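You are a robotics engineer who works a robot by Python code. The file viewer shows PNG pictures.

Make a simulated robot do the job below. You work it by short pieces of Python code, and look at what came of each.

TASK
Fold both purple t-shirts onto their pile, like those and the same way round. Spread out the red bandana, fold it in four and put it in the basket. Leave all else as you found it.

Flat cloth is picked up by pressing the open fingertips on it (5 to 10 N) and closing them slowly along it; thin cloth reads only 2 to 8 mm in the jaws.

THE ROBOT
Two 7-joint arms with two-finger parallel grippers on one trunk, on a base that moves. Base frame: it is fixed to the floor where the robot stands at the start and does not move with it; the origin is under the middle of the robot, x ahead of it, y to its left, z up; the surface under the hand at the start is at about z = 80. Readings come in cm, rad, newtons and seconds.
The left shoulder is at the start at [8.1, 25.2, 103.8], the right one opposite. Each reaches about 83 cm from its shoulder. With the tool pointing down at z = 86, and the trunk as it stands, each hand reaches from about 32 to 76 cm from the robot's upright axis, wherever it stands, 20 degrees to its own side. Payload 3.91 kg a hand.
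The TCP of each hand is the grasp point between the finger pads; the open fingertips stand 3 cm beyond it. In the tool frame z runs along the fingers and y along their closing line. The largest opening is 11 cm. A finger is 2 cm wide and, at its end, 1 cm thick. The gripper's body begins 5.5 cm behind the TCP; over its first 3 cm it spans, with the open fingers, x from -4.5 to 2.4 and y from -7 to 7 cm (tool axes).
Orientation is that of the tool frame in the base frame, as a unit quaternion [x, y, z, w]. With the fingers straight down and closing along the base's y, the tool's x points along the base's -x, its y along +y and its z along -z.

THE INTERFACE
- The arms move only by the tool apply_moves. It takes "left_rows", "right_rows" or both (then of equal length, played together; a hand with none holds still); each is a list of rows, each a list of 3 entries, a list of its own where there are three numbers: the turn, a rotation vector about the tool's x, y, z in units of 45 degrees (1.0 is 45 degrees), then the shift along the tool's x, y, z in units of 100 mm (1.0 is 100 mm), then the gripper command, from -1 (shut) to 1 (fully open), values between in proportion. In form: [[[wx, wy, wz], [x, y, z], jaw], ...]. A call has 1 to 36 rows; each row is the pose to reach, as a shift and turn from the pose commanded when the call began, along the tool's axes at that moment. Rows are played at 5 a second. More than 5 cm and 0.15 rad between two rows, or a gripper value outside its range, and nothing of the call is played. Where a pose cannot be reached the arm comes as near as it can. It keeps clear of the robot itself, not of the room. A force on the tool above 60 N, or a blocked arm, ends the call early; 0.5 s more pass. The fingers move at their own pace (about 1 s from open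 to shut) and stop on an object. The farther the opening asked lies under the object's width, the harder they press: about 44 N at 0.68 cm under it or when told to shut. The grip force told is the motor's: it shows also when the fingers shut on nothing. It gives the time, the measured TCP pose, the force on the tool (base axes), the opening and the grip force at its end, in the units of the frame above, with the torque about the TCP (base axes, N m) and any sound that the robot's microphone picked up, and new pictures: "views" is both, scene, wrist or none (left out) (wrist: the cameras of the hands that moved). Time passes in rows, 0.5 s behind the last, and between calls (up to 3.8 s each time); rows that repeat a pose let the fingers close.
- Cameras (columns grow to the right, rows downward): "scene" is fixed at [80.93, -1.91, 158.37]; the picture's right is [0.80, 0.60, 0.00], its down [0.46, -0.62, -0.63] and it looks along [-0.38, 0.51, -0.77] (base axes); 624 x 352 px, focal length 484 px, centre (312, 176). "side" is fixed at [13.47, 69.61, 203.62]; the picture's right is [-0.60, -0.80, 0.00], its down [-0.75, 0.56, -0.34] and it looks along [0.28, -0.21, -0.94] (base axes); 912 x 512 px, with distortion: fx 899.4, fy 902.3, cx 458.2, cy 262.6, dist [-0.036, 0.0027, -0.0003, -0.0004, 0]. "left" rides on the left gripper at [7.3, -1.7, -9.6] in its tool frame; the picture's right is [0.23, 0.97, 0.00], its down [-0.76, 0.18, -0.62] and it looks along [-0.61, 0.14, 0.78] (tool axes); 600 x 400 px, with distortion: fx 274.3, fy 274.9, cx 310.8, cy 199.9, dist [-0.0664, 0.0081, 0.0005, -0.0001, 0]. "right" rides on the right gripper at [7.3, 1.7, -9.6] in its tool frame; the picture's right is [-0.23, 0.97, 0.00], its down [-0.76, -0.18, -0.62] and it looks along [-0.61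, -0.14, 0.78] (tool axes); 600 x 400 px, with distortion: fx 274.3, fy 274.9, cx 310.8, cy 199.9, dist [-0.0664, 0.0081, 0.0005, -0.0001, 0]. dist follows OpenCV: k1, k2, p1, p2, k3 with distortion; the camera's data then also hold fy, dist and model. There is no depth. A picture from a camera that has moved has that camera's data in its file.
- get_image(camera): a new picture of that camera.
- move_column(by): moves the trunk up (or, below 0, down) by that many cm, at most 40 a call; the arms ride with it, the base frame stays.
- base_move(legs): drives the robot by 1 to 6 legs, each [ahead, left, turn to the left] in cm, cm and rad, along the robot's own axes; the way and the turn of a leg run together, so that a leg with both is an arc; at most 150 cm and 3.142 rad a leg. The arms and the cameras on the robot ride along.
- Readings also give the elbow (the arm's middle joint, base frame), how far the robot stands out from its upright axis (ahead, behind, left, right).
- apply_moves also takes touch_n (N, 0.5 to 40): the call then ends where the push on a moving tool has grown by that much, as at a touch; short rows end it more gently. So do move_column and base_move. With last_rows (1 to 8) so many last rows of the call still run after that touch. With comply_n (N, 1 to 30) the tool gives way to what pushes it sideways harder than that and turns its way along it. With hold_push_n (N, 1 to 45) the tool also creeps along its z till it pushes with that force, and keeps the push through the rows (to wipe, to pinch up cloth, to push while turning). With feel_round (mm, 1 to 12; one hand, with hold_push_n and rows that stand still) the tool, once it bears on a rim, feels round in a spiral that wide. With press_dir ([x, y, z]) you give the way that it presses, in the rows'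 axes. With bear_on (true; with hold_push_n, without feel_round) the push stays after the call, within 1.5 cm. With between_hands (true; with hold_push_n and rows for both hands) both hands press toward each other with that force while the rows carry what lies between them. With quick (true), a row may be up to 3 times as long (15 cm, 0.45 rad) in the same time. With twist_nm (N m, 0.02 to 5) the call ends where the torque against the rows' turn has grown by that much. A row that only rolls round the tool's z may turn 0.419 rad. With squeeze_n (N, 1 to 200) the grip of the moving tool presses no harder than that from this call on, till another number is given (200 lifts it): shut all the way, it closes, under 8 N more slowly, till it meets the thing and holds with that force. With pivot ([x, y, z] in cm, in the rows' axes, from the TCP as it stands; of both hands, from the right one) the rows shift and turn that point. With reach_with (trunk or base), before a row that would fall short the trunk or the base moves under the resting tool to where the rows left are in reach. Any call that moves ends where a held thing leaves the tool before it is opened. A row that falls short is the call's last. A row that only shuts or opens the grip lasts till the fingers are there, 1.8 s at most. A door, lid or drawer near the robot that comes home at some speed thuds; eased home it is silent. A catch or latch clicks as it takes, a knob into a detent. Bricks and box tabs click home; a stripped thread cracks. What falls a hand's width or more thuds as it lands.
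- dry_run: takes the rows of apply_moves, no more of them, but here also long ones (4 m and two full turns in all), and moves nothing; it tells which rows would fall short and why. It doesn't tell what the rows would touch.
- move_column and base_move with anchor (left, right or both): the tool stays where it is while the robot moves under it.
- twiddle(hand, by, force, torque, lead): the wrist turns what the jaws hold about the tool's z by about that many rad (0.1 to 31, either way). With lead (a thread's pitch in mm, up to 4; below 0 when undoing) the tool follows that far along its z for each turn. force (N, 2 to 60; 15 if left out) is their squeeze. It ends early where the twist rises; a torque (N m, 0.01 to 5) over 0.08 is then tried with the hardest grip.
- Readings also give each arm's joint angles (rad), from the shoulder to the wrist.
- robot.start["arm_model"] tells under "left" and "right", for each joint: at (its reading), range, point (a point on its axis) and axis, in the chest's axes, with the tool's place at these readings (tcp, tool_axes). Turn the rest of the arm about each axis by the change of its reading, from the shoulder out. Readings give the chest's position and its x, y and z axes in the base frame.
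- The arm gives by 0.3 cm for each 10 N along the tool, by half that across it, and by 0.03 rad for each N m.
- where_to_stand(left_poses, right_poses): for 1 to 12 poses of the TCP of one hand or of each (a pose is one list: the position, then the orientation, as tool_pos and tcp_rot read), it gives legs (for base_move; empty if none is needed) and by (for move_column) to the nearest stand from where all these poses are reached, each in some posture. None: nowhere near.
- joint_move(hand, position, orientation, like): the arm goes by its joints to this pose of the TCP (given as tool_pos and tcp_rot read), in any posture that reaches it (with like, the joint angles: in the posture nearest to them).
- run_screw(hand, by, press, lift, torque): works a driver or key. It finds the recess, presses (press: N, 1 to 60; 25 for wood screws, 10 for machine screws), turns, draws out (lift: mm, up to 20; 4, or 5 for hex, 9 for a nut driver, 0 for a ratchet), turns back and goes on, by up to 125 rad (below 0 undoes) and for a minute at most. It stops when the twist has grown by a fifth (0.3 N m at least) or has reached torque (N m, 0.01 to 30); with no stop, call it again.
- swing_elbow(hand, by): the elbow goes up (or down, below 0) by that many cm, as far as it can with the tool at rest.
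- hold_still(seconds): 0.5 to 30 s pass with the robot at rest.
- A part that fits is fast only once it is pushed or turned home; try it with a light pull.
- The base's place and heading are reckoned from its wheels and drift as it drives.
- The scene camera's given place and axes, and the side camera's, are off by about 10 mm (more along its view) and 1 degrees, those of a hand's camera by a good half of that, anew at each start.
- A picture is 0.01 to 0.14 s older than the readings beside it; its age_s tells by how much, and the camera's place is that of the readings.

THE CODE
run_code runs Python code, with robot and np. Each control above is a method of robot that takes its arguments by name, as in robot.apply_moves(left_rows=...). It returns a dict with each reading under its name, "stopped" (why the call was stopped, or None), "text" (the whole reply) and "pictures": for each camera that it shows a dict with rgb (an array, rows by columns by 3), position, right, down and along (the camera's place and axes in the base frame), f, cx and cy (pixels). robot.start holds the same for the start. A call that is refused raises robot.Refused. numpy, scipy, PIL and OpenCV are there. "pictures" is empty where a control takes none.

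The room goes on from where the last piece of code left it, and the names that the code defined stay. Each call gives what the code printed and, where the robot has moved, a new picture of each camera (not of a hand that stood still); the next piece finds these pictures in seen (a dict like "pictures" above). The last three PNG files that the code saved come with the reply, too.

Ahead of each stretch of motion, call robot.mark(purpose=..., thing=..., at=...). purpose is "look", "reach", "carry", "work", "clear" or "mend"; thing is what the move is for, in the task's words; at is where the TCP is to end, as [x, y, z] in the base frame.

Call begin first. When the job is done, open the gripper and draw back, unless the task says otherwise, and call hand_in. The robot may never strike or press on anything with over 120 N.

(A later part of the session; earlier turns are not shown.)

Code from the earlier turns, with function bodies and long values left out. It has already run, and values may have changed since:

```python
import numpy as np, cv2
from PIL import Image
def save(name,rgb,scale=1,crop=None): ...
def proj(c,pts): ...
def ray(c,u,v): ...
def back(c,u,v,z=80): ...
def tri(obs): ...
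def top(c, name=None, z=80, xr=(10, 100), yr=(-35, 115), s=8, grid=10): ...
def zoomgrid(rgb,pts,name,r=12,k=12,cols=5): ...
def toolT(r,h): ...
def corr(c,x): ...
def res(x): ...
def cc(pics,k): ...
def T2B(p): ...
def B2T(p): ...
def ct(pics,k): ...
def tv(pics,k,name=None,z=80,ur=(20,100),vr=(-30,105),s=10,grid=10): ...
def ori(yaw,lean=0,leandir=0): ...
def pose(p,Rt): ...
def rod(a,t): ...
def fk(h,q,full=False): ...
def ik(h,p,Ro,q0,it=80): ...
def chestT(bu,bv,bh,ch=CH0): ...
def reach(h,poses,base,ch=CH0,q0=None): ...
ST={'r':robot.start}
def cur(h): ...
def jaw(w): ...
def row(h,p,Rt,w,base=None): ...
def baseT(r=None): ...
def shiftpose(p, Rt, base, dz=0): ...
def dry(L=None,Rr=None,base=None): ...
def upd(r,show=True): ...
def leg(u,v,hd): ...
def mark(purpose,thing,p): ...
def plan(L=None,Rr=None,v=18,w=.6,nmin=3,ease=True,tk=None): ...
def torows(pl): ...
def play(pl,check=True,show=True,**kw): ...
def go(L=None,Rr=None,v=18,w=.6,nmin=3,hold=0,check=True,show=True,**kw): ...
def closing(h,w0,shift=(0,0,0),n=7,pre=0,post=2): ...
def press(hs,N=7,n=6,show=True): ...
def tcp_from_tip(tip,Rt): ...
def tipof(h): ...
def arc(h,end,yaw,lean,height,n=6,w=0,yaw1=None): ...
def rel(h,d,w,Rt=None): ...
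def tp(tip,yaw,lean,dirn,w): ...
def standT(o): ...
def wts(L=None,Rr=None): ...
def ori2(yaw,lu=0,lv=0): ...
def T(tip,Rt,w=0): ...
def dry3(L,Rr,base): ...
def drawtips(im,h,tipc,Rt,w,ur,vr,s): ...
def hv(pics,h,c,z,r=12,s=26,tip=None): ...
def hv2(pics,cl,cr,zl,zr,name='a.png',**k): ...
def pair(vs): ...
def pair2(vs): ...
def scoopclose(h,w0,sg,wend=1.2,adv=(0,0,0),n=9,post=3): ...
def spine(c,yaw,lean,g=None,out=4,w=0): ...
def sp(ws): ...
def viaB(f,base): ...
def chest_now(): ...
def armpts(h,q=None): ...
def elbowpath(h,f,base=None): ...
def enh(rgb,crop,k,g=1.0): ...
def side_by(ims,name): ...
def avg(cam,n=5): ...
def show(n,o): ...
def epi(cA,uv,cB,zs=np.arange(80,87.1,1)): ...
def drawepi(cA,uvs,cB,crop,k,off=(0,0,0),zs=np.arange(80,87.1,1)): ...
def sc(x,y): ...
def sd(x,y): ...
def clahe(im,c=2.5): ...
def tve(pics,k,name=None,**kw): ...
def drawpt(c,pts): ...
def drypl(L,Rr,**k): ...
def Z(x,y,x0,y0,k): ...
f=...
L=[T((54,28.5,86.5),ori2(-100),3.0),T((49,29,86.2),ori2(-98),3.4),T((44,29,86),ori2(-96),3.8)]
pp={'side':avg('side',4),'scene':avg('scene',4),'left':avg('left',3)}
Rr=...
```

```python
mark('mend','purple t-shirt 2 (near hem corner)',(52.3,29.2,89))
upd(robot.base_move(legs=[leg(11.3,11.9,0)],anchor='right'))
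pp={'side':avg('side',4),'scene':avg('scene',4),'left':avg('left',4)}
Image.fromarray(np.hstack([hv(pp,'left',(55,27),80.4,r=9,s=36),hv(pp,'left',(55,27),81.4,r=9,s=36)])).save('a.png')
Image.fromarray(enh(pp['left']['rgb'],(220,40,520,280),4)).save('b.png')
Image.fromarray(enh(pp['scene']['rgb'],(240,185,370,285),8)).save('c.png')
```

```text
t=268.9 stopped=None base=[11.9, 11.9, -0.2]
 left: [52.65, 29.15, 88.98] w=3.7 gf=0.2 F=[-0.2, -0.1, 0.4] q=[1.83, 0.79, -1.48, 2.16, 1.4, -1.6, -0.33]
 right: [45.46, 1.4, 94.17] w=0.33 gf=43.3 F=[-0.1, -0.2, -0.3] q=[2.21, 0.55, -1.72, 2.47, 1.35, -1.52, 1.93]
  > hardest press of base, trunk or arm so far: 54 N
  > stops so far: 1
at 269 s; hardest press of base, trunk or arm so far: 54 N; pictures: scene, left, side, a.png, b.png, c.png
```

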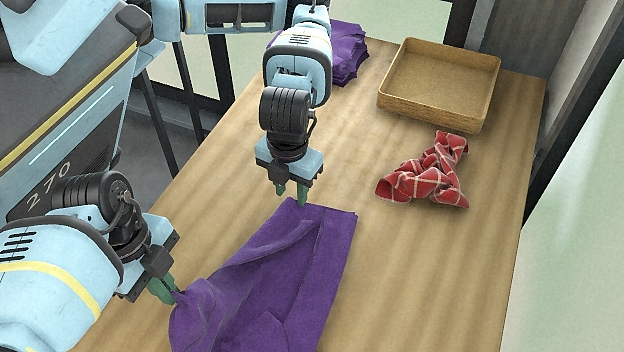

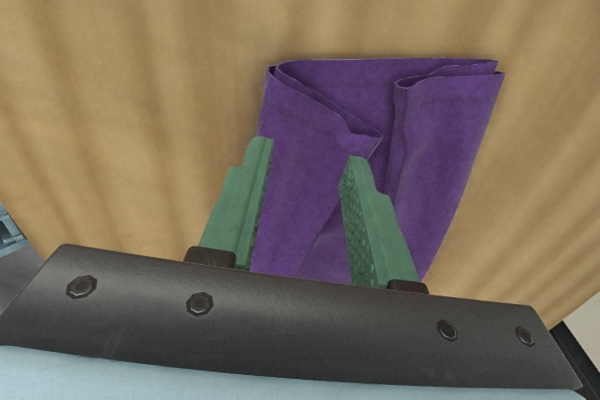

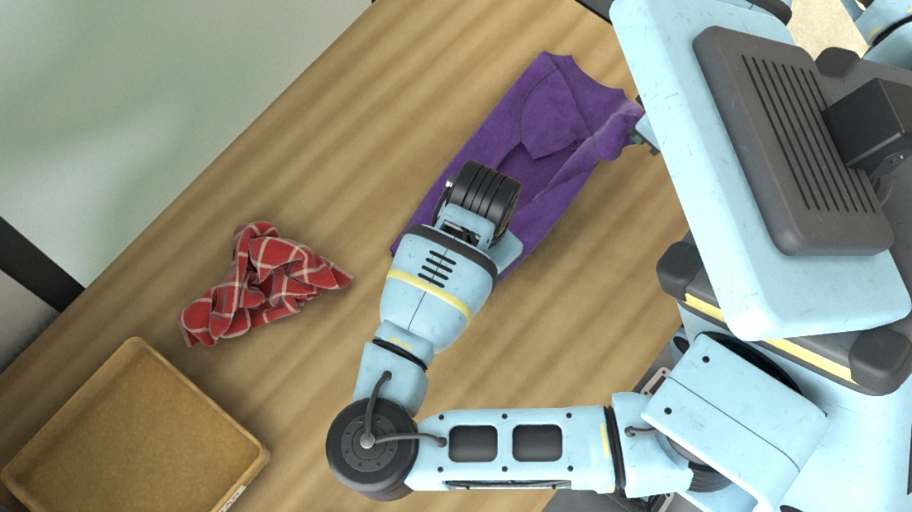

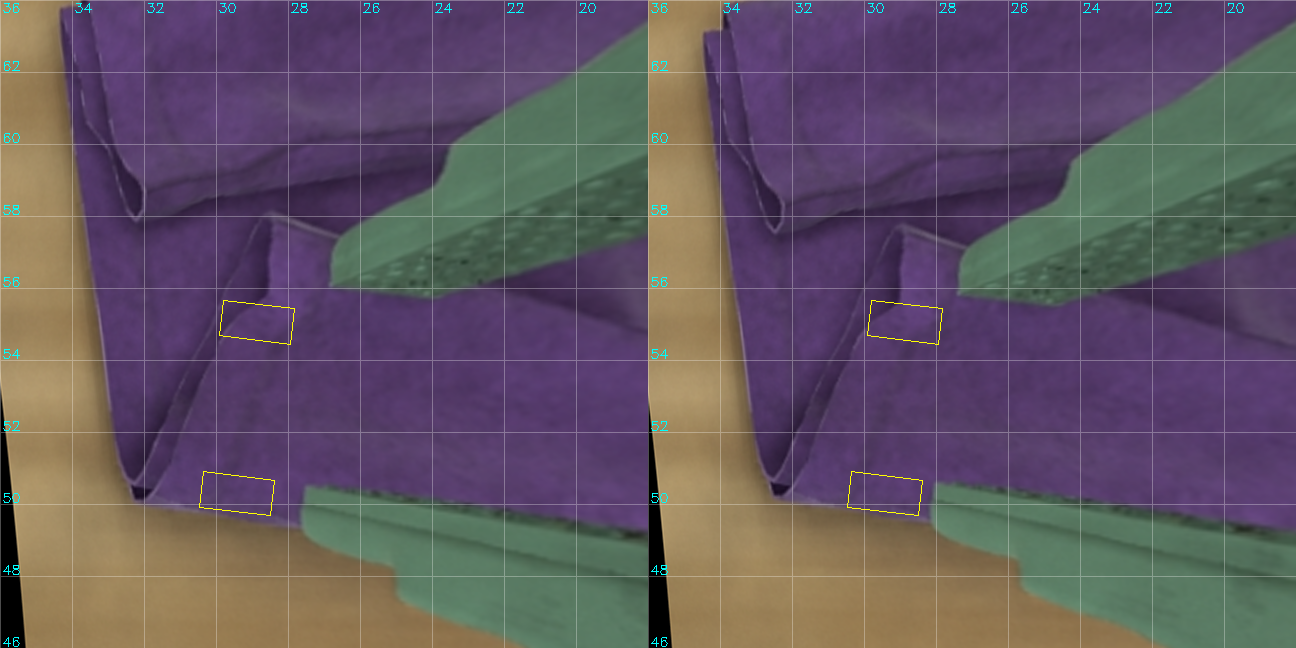

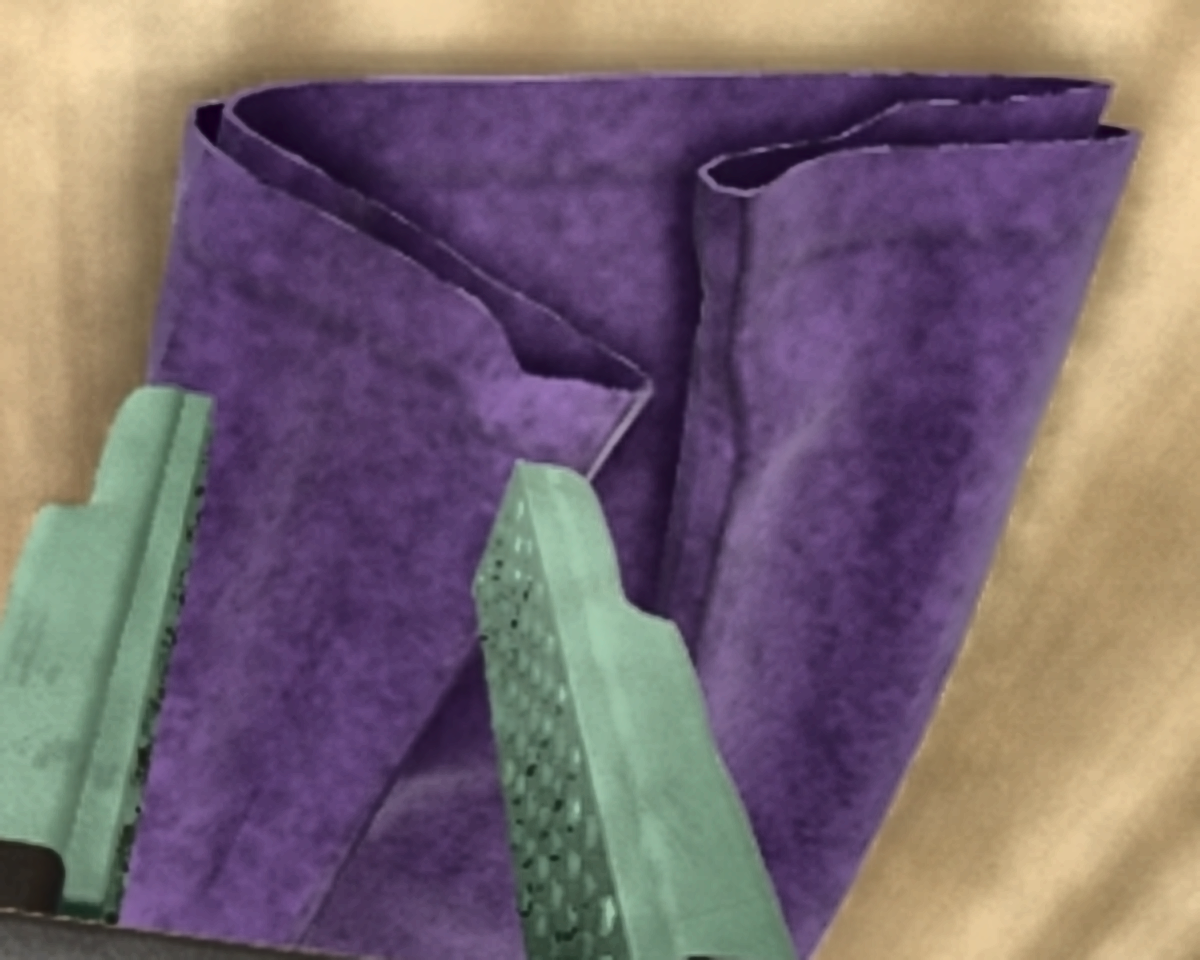

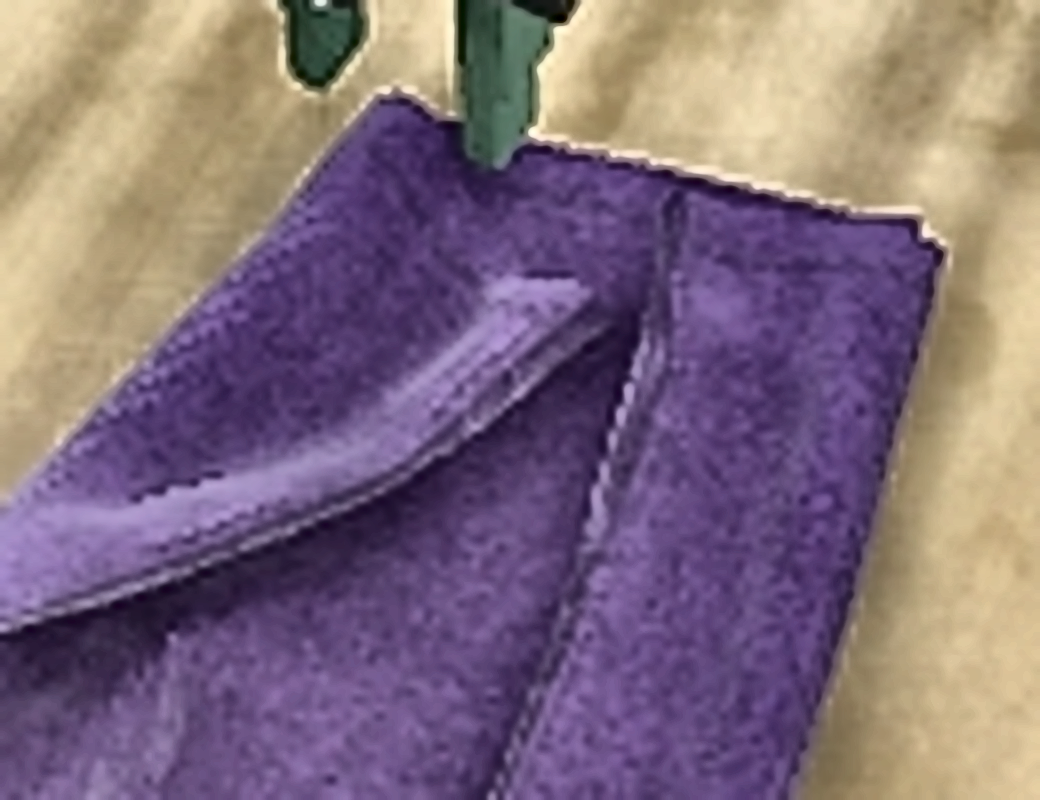

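```python
mark('mend','purple t-shirt 2 (near hem corner)',(56.0,26.7,83.3))
go(L=[T((55.9,26.8,82.8),ori2(-105),3.5),T((56.0,26.7,80.3),ori2(-105),3.5)],v=9,show=False)
im0=robot.get_image(camera='left')['pictures']['left']['rgb']
Image.fromarray(enh(im0,(200,60,460,260),4)).save('a.png');upd(ST['r']);None
```

```text
t=270.6 stopped=None base=[11.9, 11.9, -0.2]
 left: [56.06, 26.71, 83.32] w=3.37 gf=0.1 F=[-0.2, -0.5, 0.3] q=[1.75, 0.67, -1.53, 1.96, 1.3, -1.52, -0.53]
 right: [45.54, 1.44, 94.15] w=0.33 gf=43.1 F=[0.0, 0.1, -0.4] q=[2.21, 0.55, -1.72, 2.47, 1.35, -1.52, 1.93]
  > left joints allow a turn about the tool's z of: [2.443, -3.665]
  > hardest press of base, trunk or arm so far: 54 N
  > stops so far: 1
at 271 s; hardest press of base, trunk or arm so far: 54 N; pictures: scene, left, side, a.png
```

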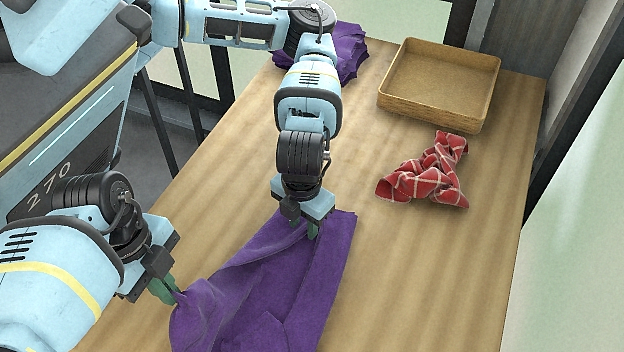

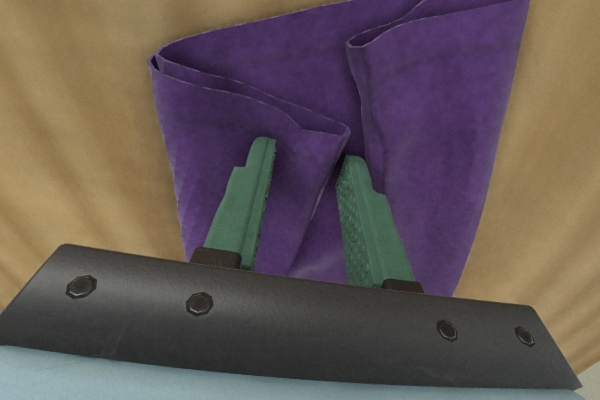

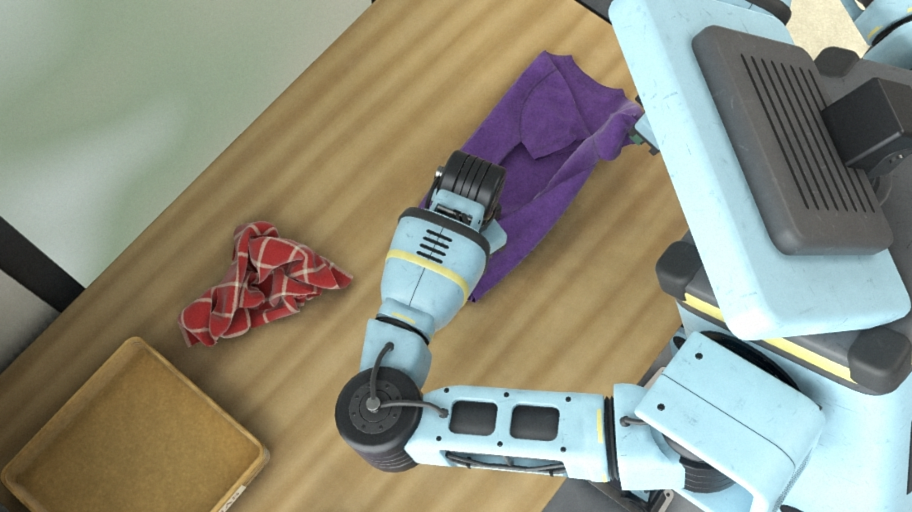

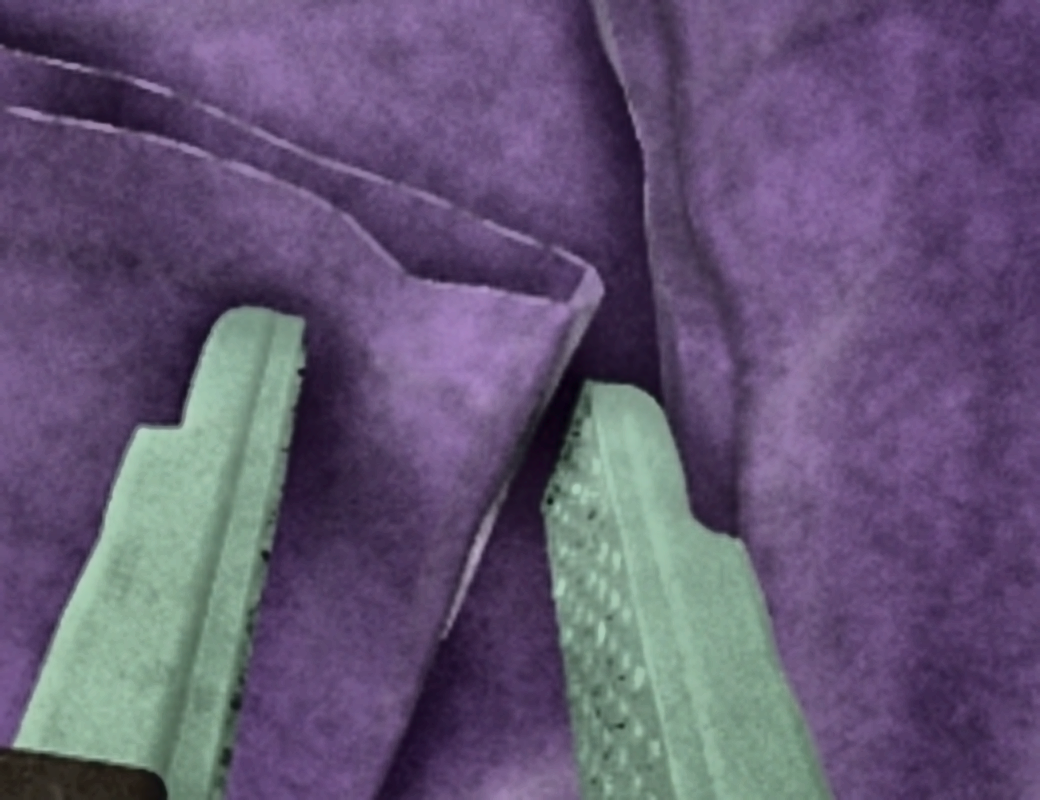

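```python
r=play({'left':closing('left',3.5,(-0.8,0.2,-0.1),n=6,post=2)},check=False)
Image.fromarray(enh(robot.get_image(camera='left')['pictures']['left']['rgb'],(200,60,460,260),4)).save('a.png')
```

```text
t=272.4 stopped=None base=[11.9, 11.9, -0.2]
 left: [55.31, 26.91, 83.22] w=0.26 gf=43.8 F=[0.6, -0.2, 2.3] q=[1.75, 0.68, -1.54, 2.0, 1.29, -1.52, -0.52]
 right: [45.53, 1.43, 94.14] w=0.33 gf=44.1 F=[-0.1, 0.0, -0.5] q=[2.21, 0.55, -1.72, 2.47, 1.35, -1.52, 1.93]
  > left joints allow a turn about the tool's z of: [2.443, -3.665]
  > hardest press of base, trunk or arm so far: 54 N
  > stops so far: 1
at 272 s; hardest press of base, trunk or arm so far: 54 N; pictures: scene, left, side, a.png
```

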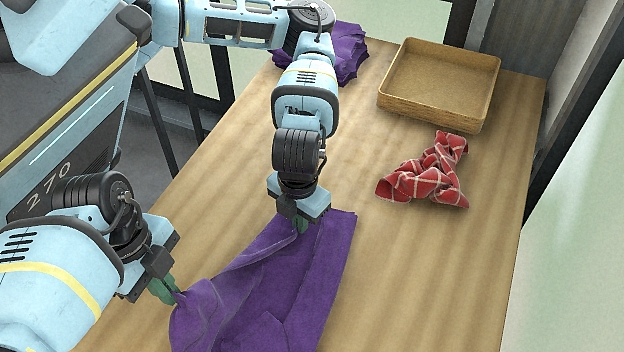

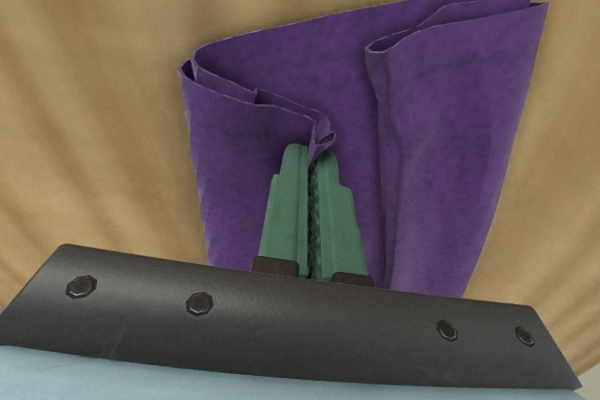

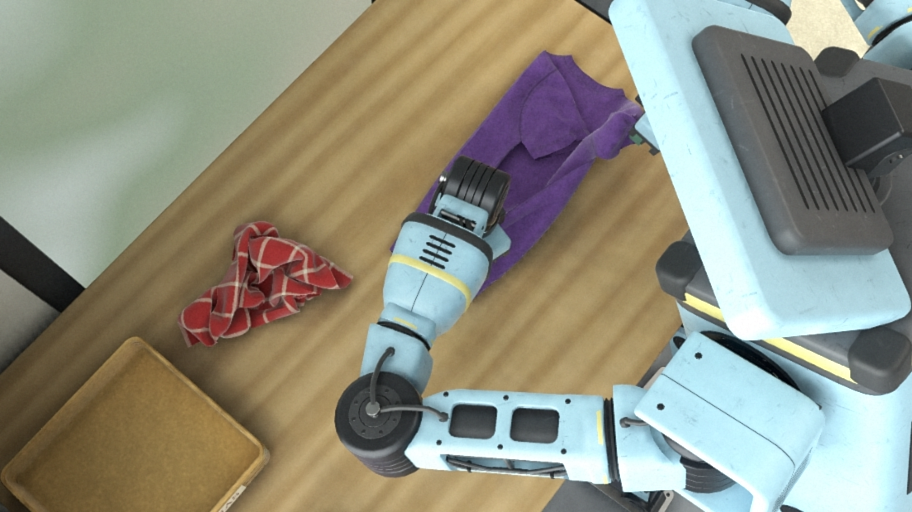

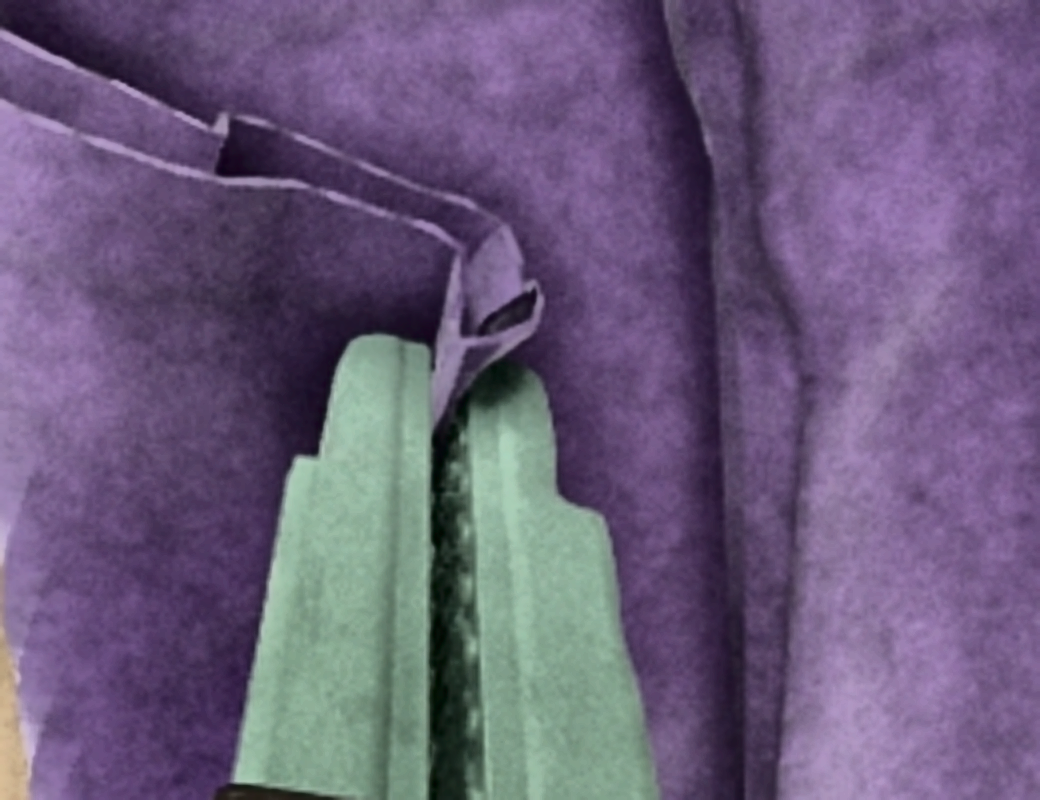

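```python
mark('mend','purple t-shirt 2 (near side fold)',(45,29.6,85.2))
go(L=[T((52.3,28.0,83.4),ori2(-98)),T((48.5,29.2,83.6),ori2(-90)),T((45.2,29.6,82.2),ori2(-86))],
   Rr=[tp((46.2,1.4,90.3),0,10,180,0),tp((45.8,1.3,89.0),0,5,180,0),tp((45.2,1.2,87.8),0,0,0,0)],v=10,hold=1)
pp={'side':avg('side',3),'scene':avg('scene',3)}
a=tve(pp,'side','a.png',z=80.3,ur=(30,80),vr=(-20,40),s=14,grid=5)
b=tve(pp,'scene','b.png',z=80.3,ur=(30,80),vr=(-20,40),s=14,grid=5)
```

```text
t=274.3 stopped=None base=[11.9, 11.9, -0.2]
 left: [45.09, 29.67, 85.18] w=0.26 gf=44.0 F=[-0.2, -0.3, 0.1] q=[1.7, 0.86, -1.52, 2.39, 1.25, -1.59, 0.02]
 right: [45.22, 1.18, 90.79] w=0.33 gf=43.1 F=[-0.2, 0.3, -0.2] q=[2.1, 0.59, -1.73, 2.33, 1.51, -1.44, 1.74]
  > left joints allow a turn about the tool's z of: [3.142, -3.142]
  > right joints allow a turn about the tool's z of: [1.222, -4.712]
  > hardest press of base, trunk or arm so far: 54 N
  > stops so far: 1
at 275 s; hardest press of base, trunk or arm so far: 54 N; pictures: scene, right, left, side, a.png, b.png
```

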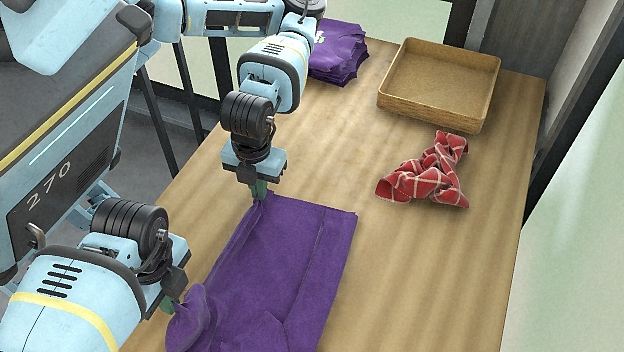

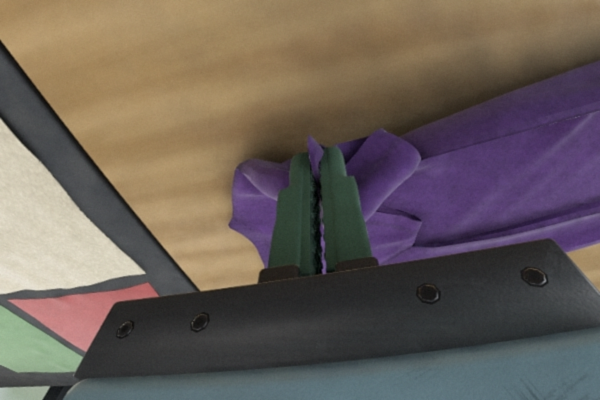

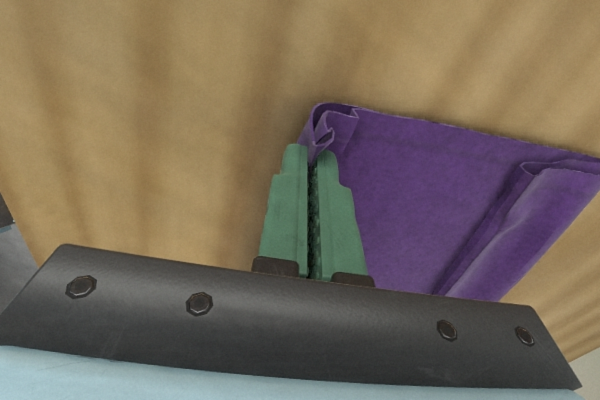

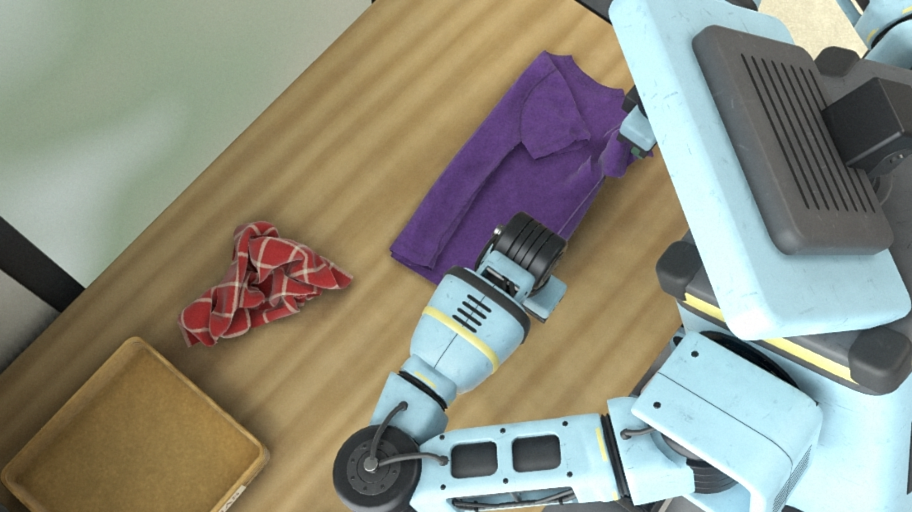

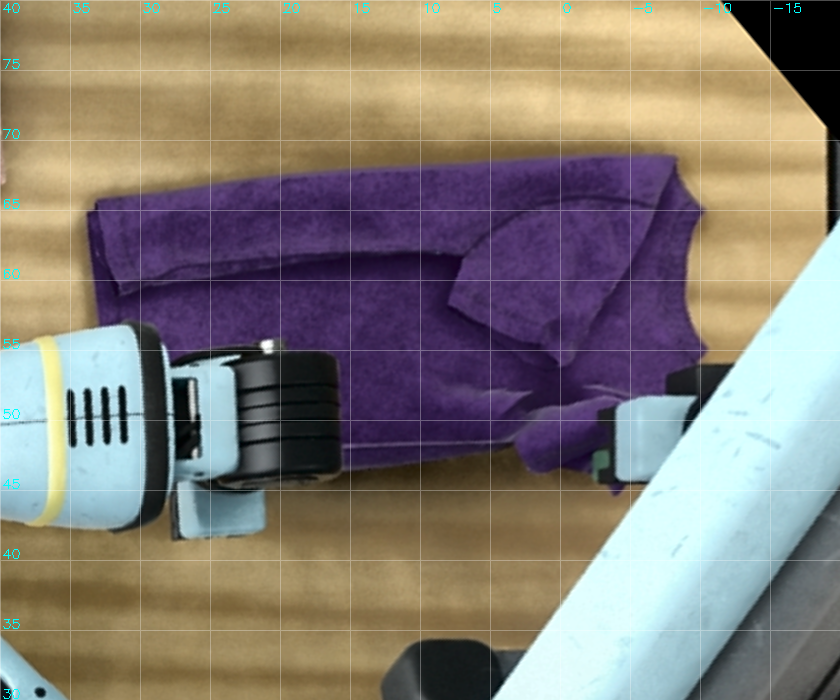

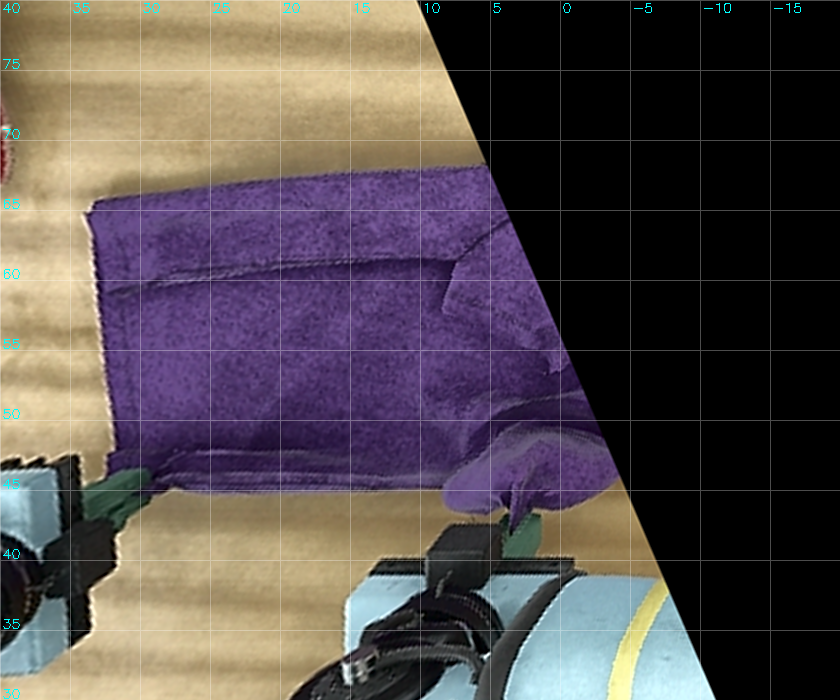

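```python
L=[tp((47,29.6,83.0),-86,8,0,0),tp((49,29.7,82.4),-86,18,0,0),tp((50.7,29.8,81.1),-86,28,0,0)]
Rr=[tp((48.6,1.3,87.9),0,18,0,0),tp((52.6,1.5,86.2),0,38,0,0),tp((55.5,1.6,83.3),0,55,0,0)]
print(drypl(L,Rr,v=10))
mark('work','purple t-shirt 2 (near side fold)',(58,1.6,85))
go(L=L,Rr=Rr,v=10,hold=1)
pp={'side':avg('side',3),'scene':avg('scene',3)}
a=tve(pp,'side','a.png',z=80.3,ur=(40,80),vr=(-20,40),s=14,grid=5)
b=tve(pp,'scene','b.png',z=80.3,ur=(40,80),vr=(-20,40),s=14,grid=5)
```

```text
every row is in reach
t=277.1 stopped=None base=[11.9, 11.9, -0.2]
 left: [52.2, 29.72, 83.74] w=0.26 gf=44.0 F=[-0.1, -0.4, 0.4] q=[1.72, 0.68, -1.49, 1.77, 1.73, -1.72, -0.38]
 right: [57.91, 1.62, 85.17] w=0.33 gf=43.7 F=[0.2, 0.7, -0.3] q=[1.85, 0.19, -1.76, 0.96, 2.21, -1.96, 0.82]
  > left joints allow a turn about the tool's z of: [2.618, -3.491]
  > right joints allow a turn about the tool's z of: [2.443, -3.84]
  > hardest press of base, trunk or arm so far: 54 N
  > stops so far: 1
at 277 s; hardest press of base, trunk or arm so far: 54 N; pictures: scene, right, left, side, a.png, b.png
```

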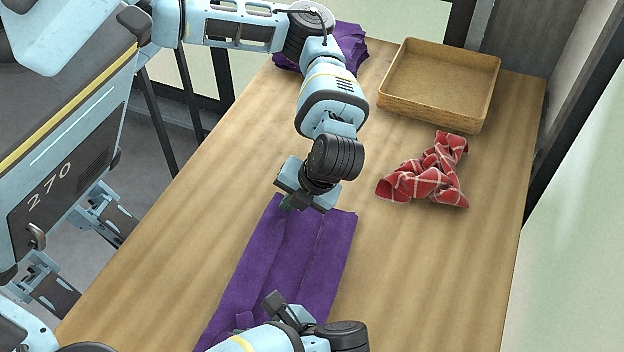

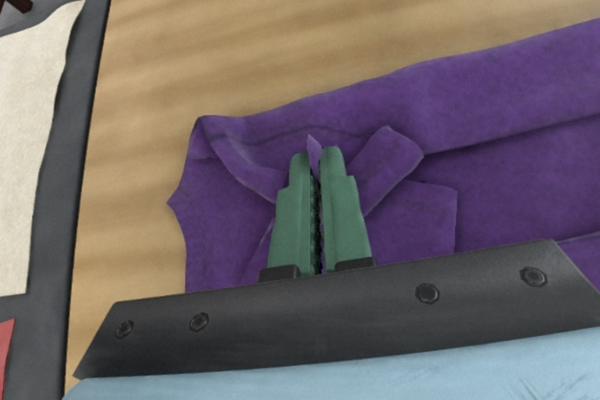

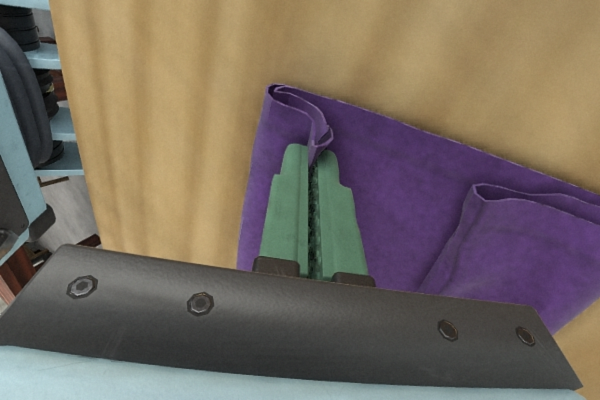

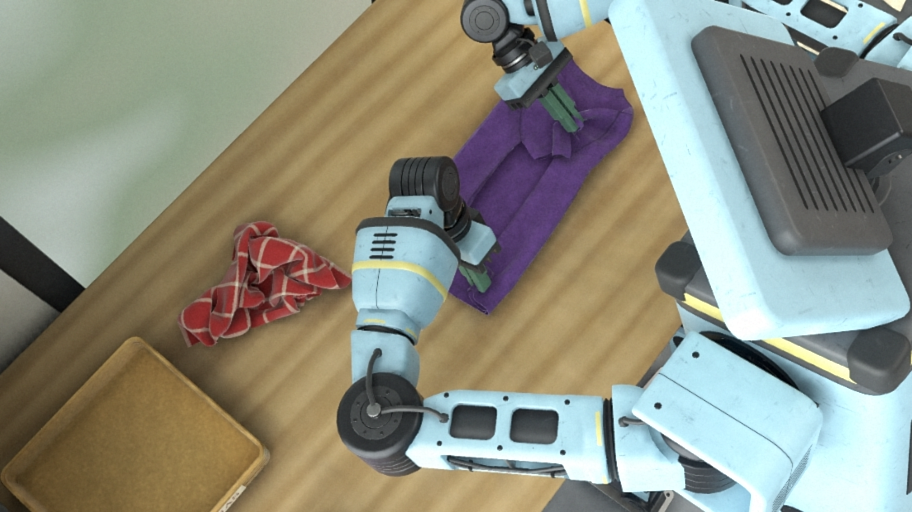

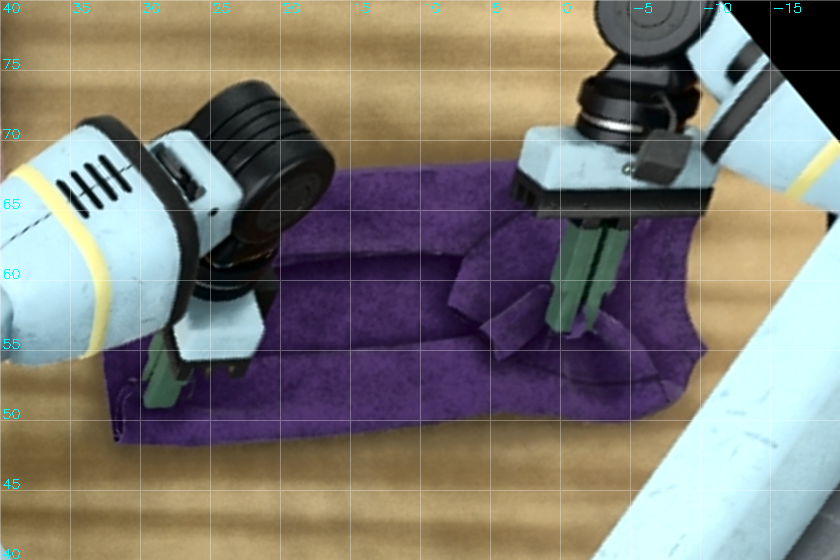

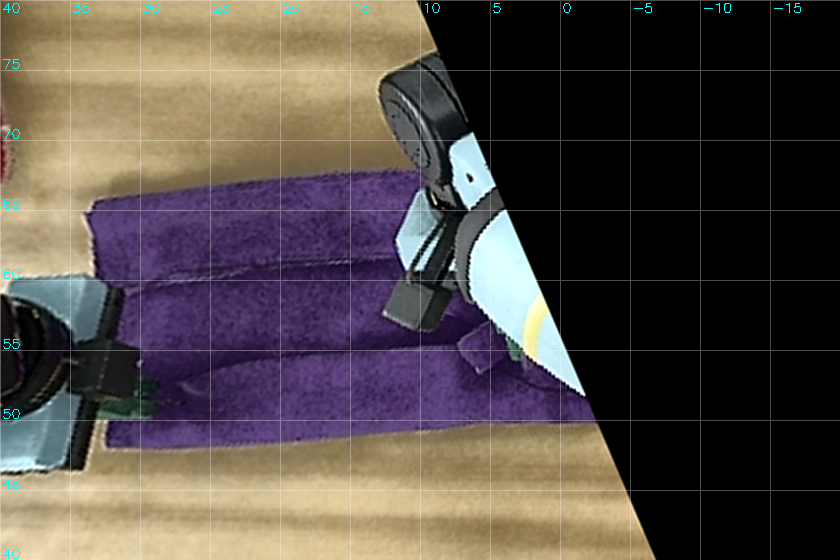

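```python
mark('clear','purple t-shirt 2 (near side fold)',(61,1.5,89))
L=[tp((50.8,29.8,81.0),-86,24,0,0),tp((51.1,29.8,81.0),-86,10,0,2.2),tp((53.3,29.9,80.8),-86,0,0,2.2),tp((56.2,30.2,80.9),-86,0,0,2.2),tp((57,29,83.2),-92,0,0,2.6),tp((58,27,87),-105,0,0,3.0)]
Rr=[tp((56.3,2.1,83.0),0,55,0,0),tp((56.6,2.1,82.8),0,50,0,2.4),tp((59,2.1,82.6),0,40,0,2.6),tp((61.5,2.1,83.0),0,28,0,2.6),tp((61.5,1.5,85),0,14,0,2.8),tp((60,0.5,88),0,0,0,3.0)]
go(L=L,Rr=Rr,v=12)
pp={'side':avg('side',4),'scene':avg('scene',3),'right':avg('right',3)}
a=tve(pp,'side','a.png',z=80.3,ur=(40,80),vr=(-20,40),s=14,grid=5)
Image.fromarray(enh(pp['right']['rgb'],(60,0,560,250),2)).save('b.png')
```

```text
t=279.8 stopped=None base=[11.9, 11.9, -0.2]
 left: [57.98, 27.08, 90.07] w=2.94 gf=0.0 F=[-0.1, -0.5, 0.1] q=[1.86, 0.67, -1.45, 1.95, 1.43, -1.62, -0.57]
 right: [60.06, 0.5, 90.89] w=3.04 gf=0.0 F=[0.1, -0.0, -0.4] q=[2.16, 0.53, -1.79, 1.81, 1.63, -1.38, 1.27]
  > left joints allow a turn about the tool's z of: [2.443, -3.665]
  > right joints allow a turn about the tool's z of: [1.745, -4.189]
  > hardest press of base, trunk or arm so far: 54 N
  > stops so far: 1
at 280 s; hardest press of base, trunk or arm so far: 54 N; pictures: scene, right, left, side, a.png, b.png
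```

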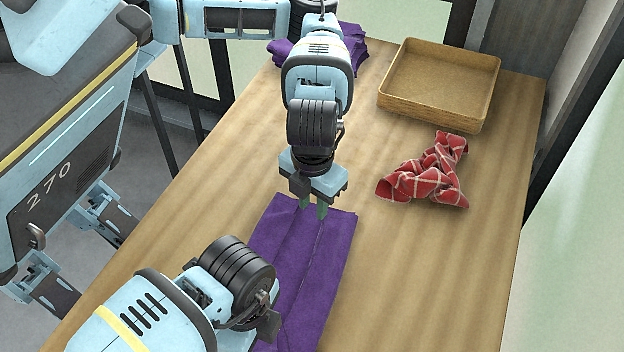

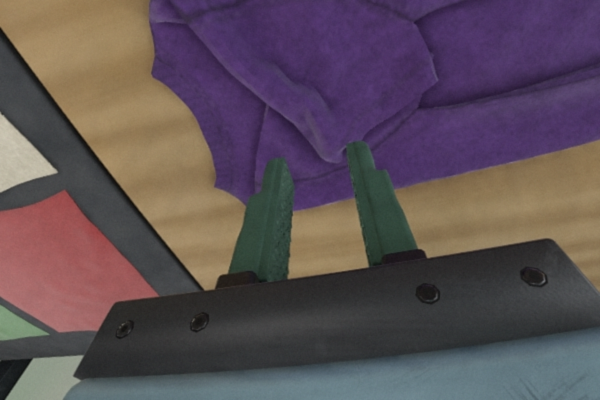

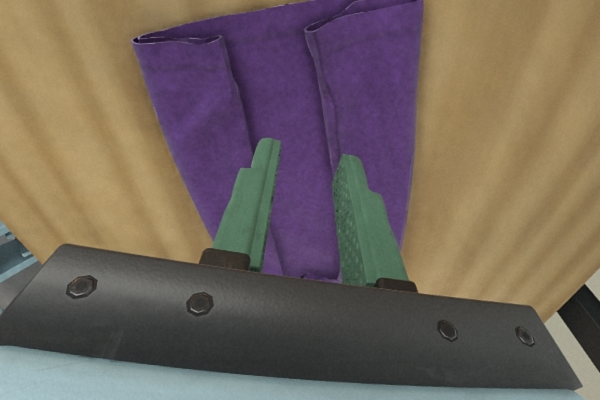

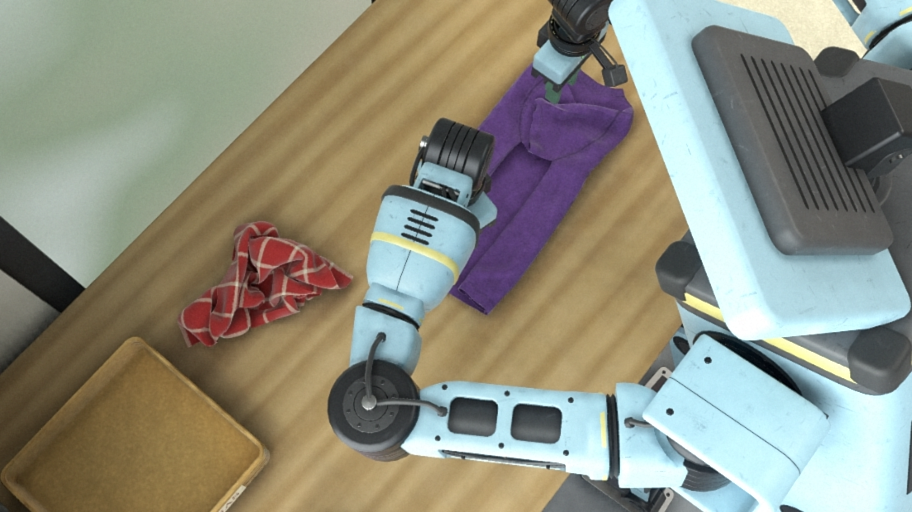

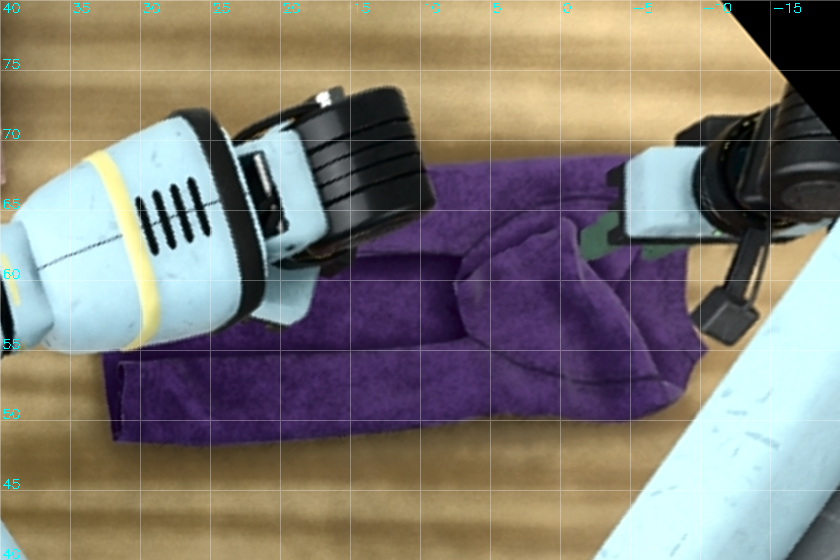

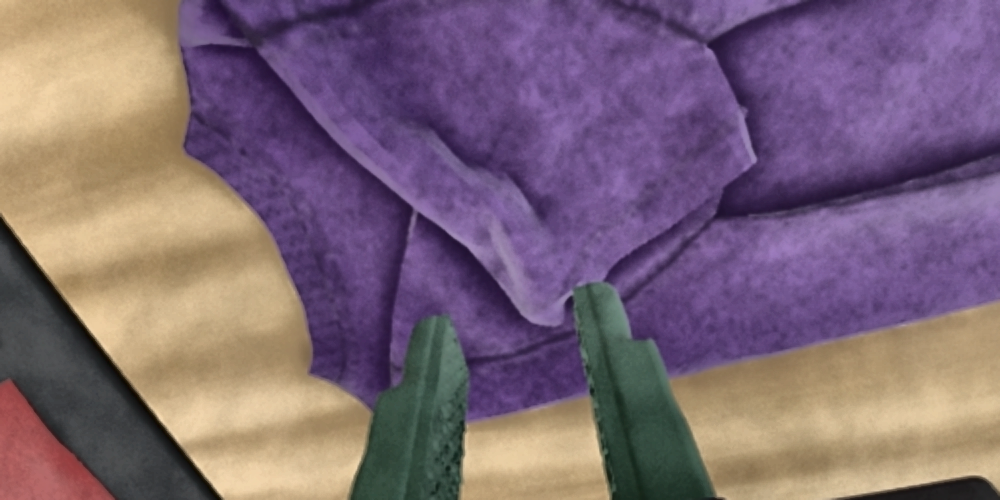

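```python
mark('reach','purple t-shirt 2 (shoulders)',(66.9,-4.3,87))
upd(robot.base_move(legs=[leg(12.7,13.6,-18)]))
L=[T((65,4,87),ori2(-155,2),3.4),T((66.7,-4.2,84),ori2(-177,4),3.7)]
Rr=[T((52.5,-8,87),ori2(-6,-2),3.4),T((51.2,-4.5,84.5),ori2(3,-4),3.7)]
go(L=L,Rr=Rr,v=16,w=.7,hold=1)
pp={'side':avg('side',3),'left':avg('left',3),'right':avg('right',3)}
hv2(pp,(64,-4),(54,-4),80.4,81.0,'a.png',r=9,s=34)
```

```text
t=281.5 stopped=None base=[12.5, 13.3, -17.5]
 left: [61.13, 14.15, 90.02] w=2.94 gf=0.0 F=[0.1, -0.3, 0.0] q=[1.86, 0.67, -1.45, 1.95, 1.43, -1.62, -0.56]
 right: [55.12, -11.85, 90.87] w=3.04 gf=0.0 F=[0.1, -0.0, -0.3] q=[2.16, 0.53, -1.79, 1.81, 1.63, -1.39, 1.26]
  > hardest press of base, trunk or arm so far: 54 N
  > stops so far: 1
t=284.0 stopped=None base=[12.6, 13.3, -17.5]
 left: [66.92, -4.16, 87.01] w=3.53 gf=0.1 F=[-0.3, -0.3, 0.3] q=[1.88, 0.06, -1.5, 1.07, 1.46, -1.56, -1.78]
 right: [50.96, -4.52, 87.5] w=3.66 gf=0.1 F=[-0.2, -0.3, -0.3] q=[2.11, 0.41, -1.83, 1.99, 1.46, -1.31, 1.23]
  > left joints allow a turn about the tool's z of: [1.222, -4.887]
  > right joints allow a turn about the tool's z of: [1.745, -4.189]
  > hardest press of base, trunk or arm so far: 54 N
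  > stops so far: 1
at 284 s; hardest press of base, trunk or arm so far: 54 N; pictures: scene, right, left, side, a.png
```

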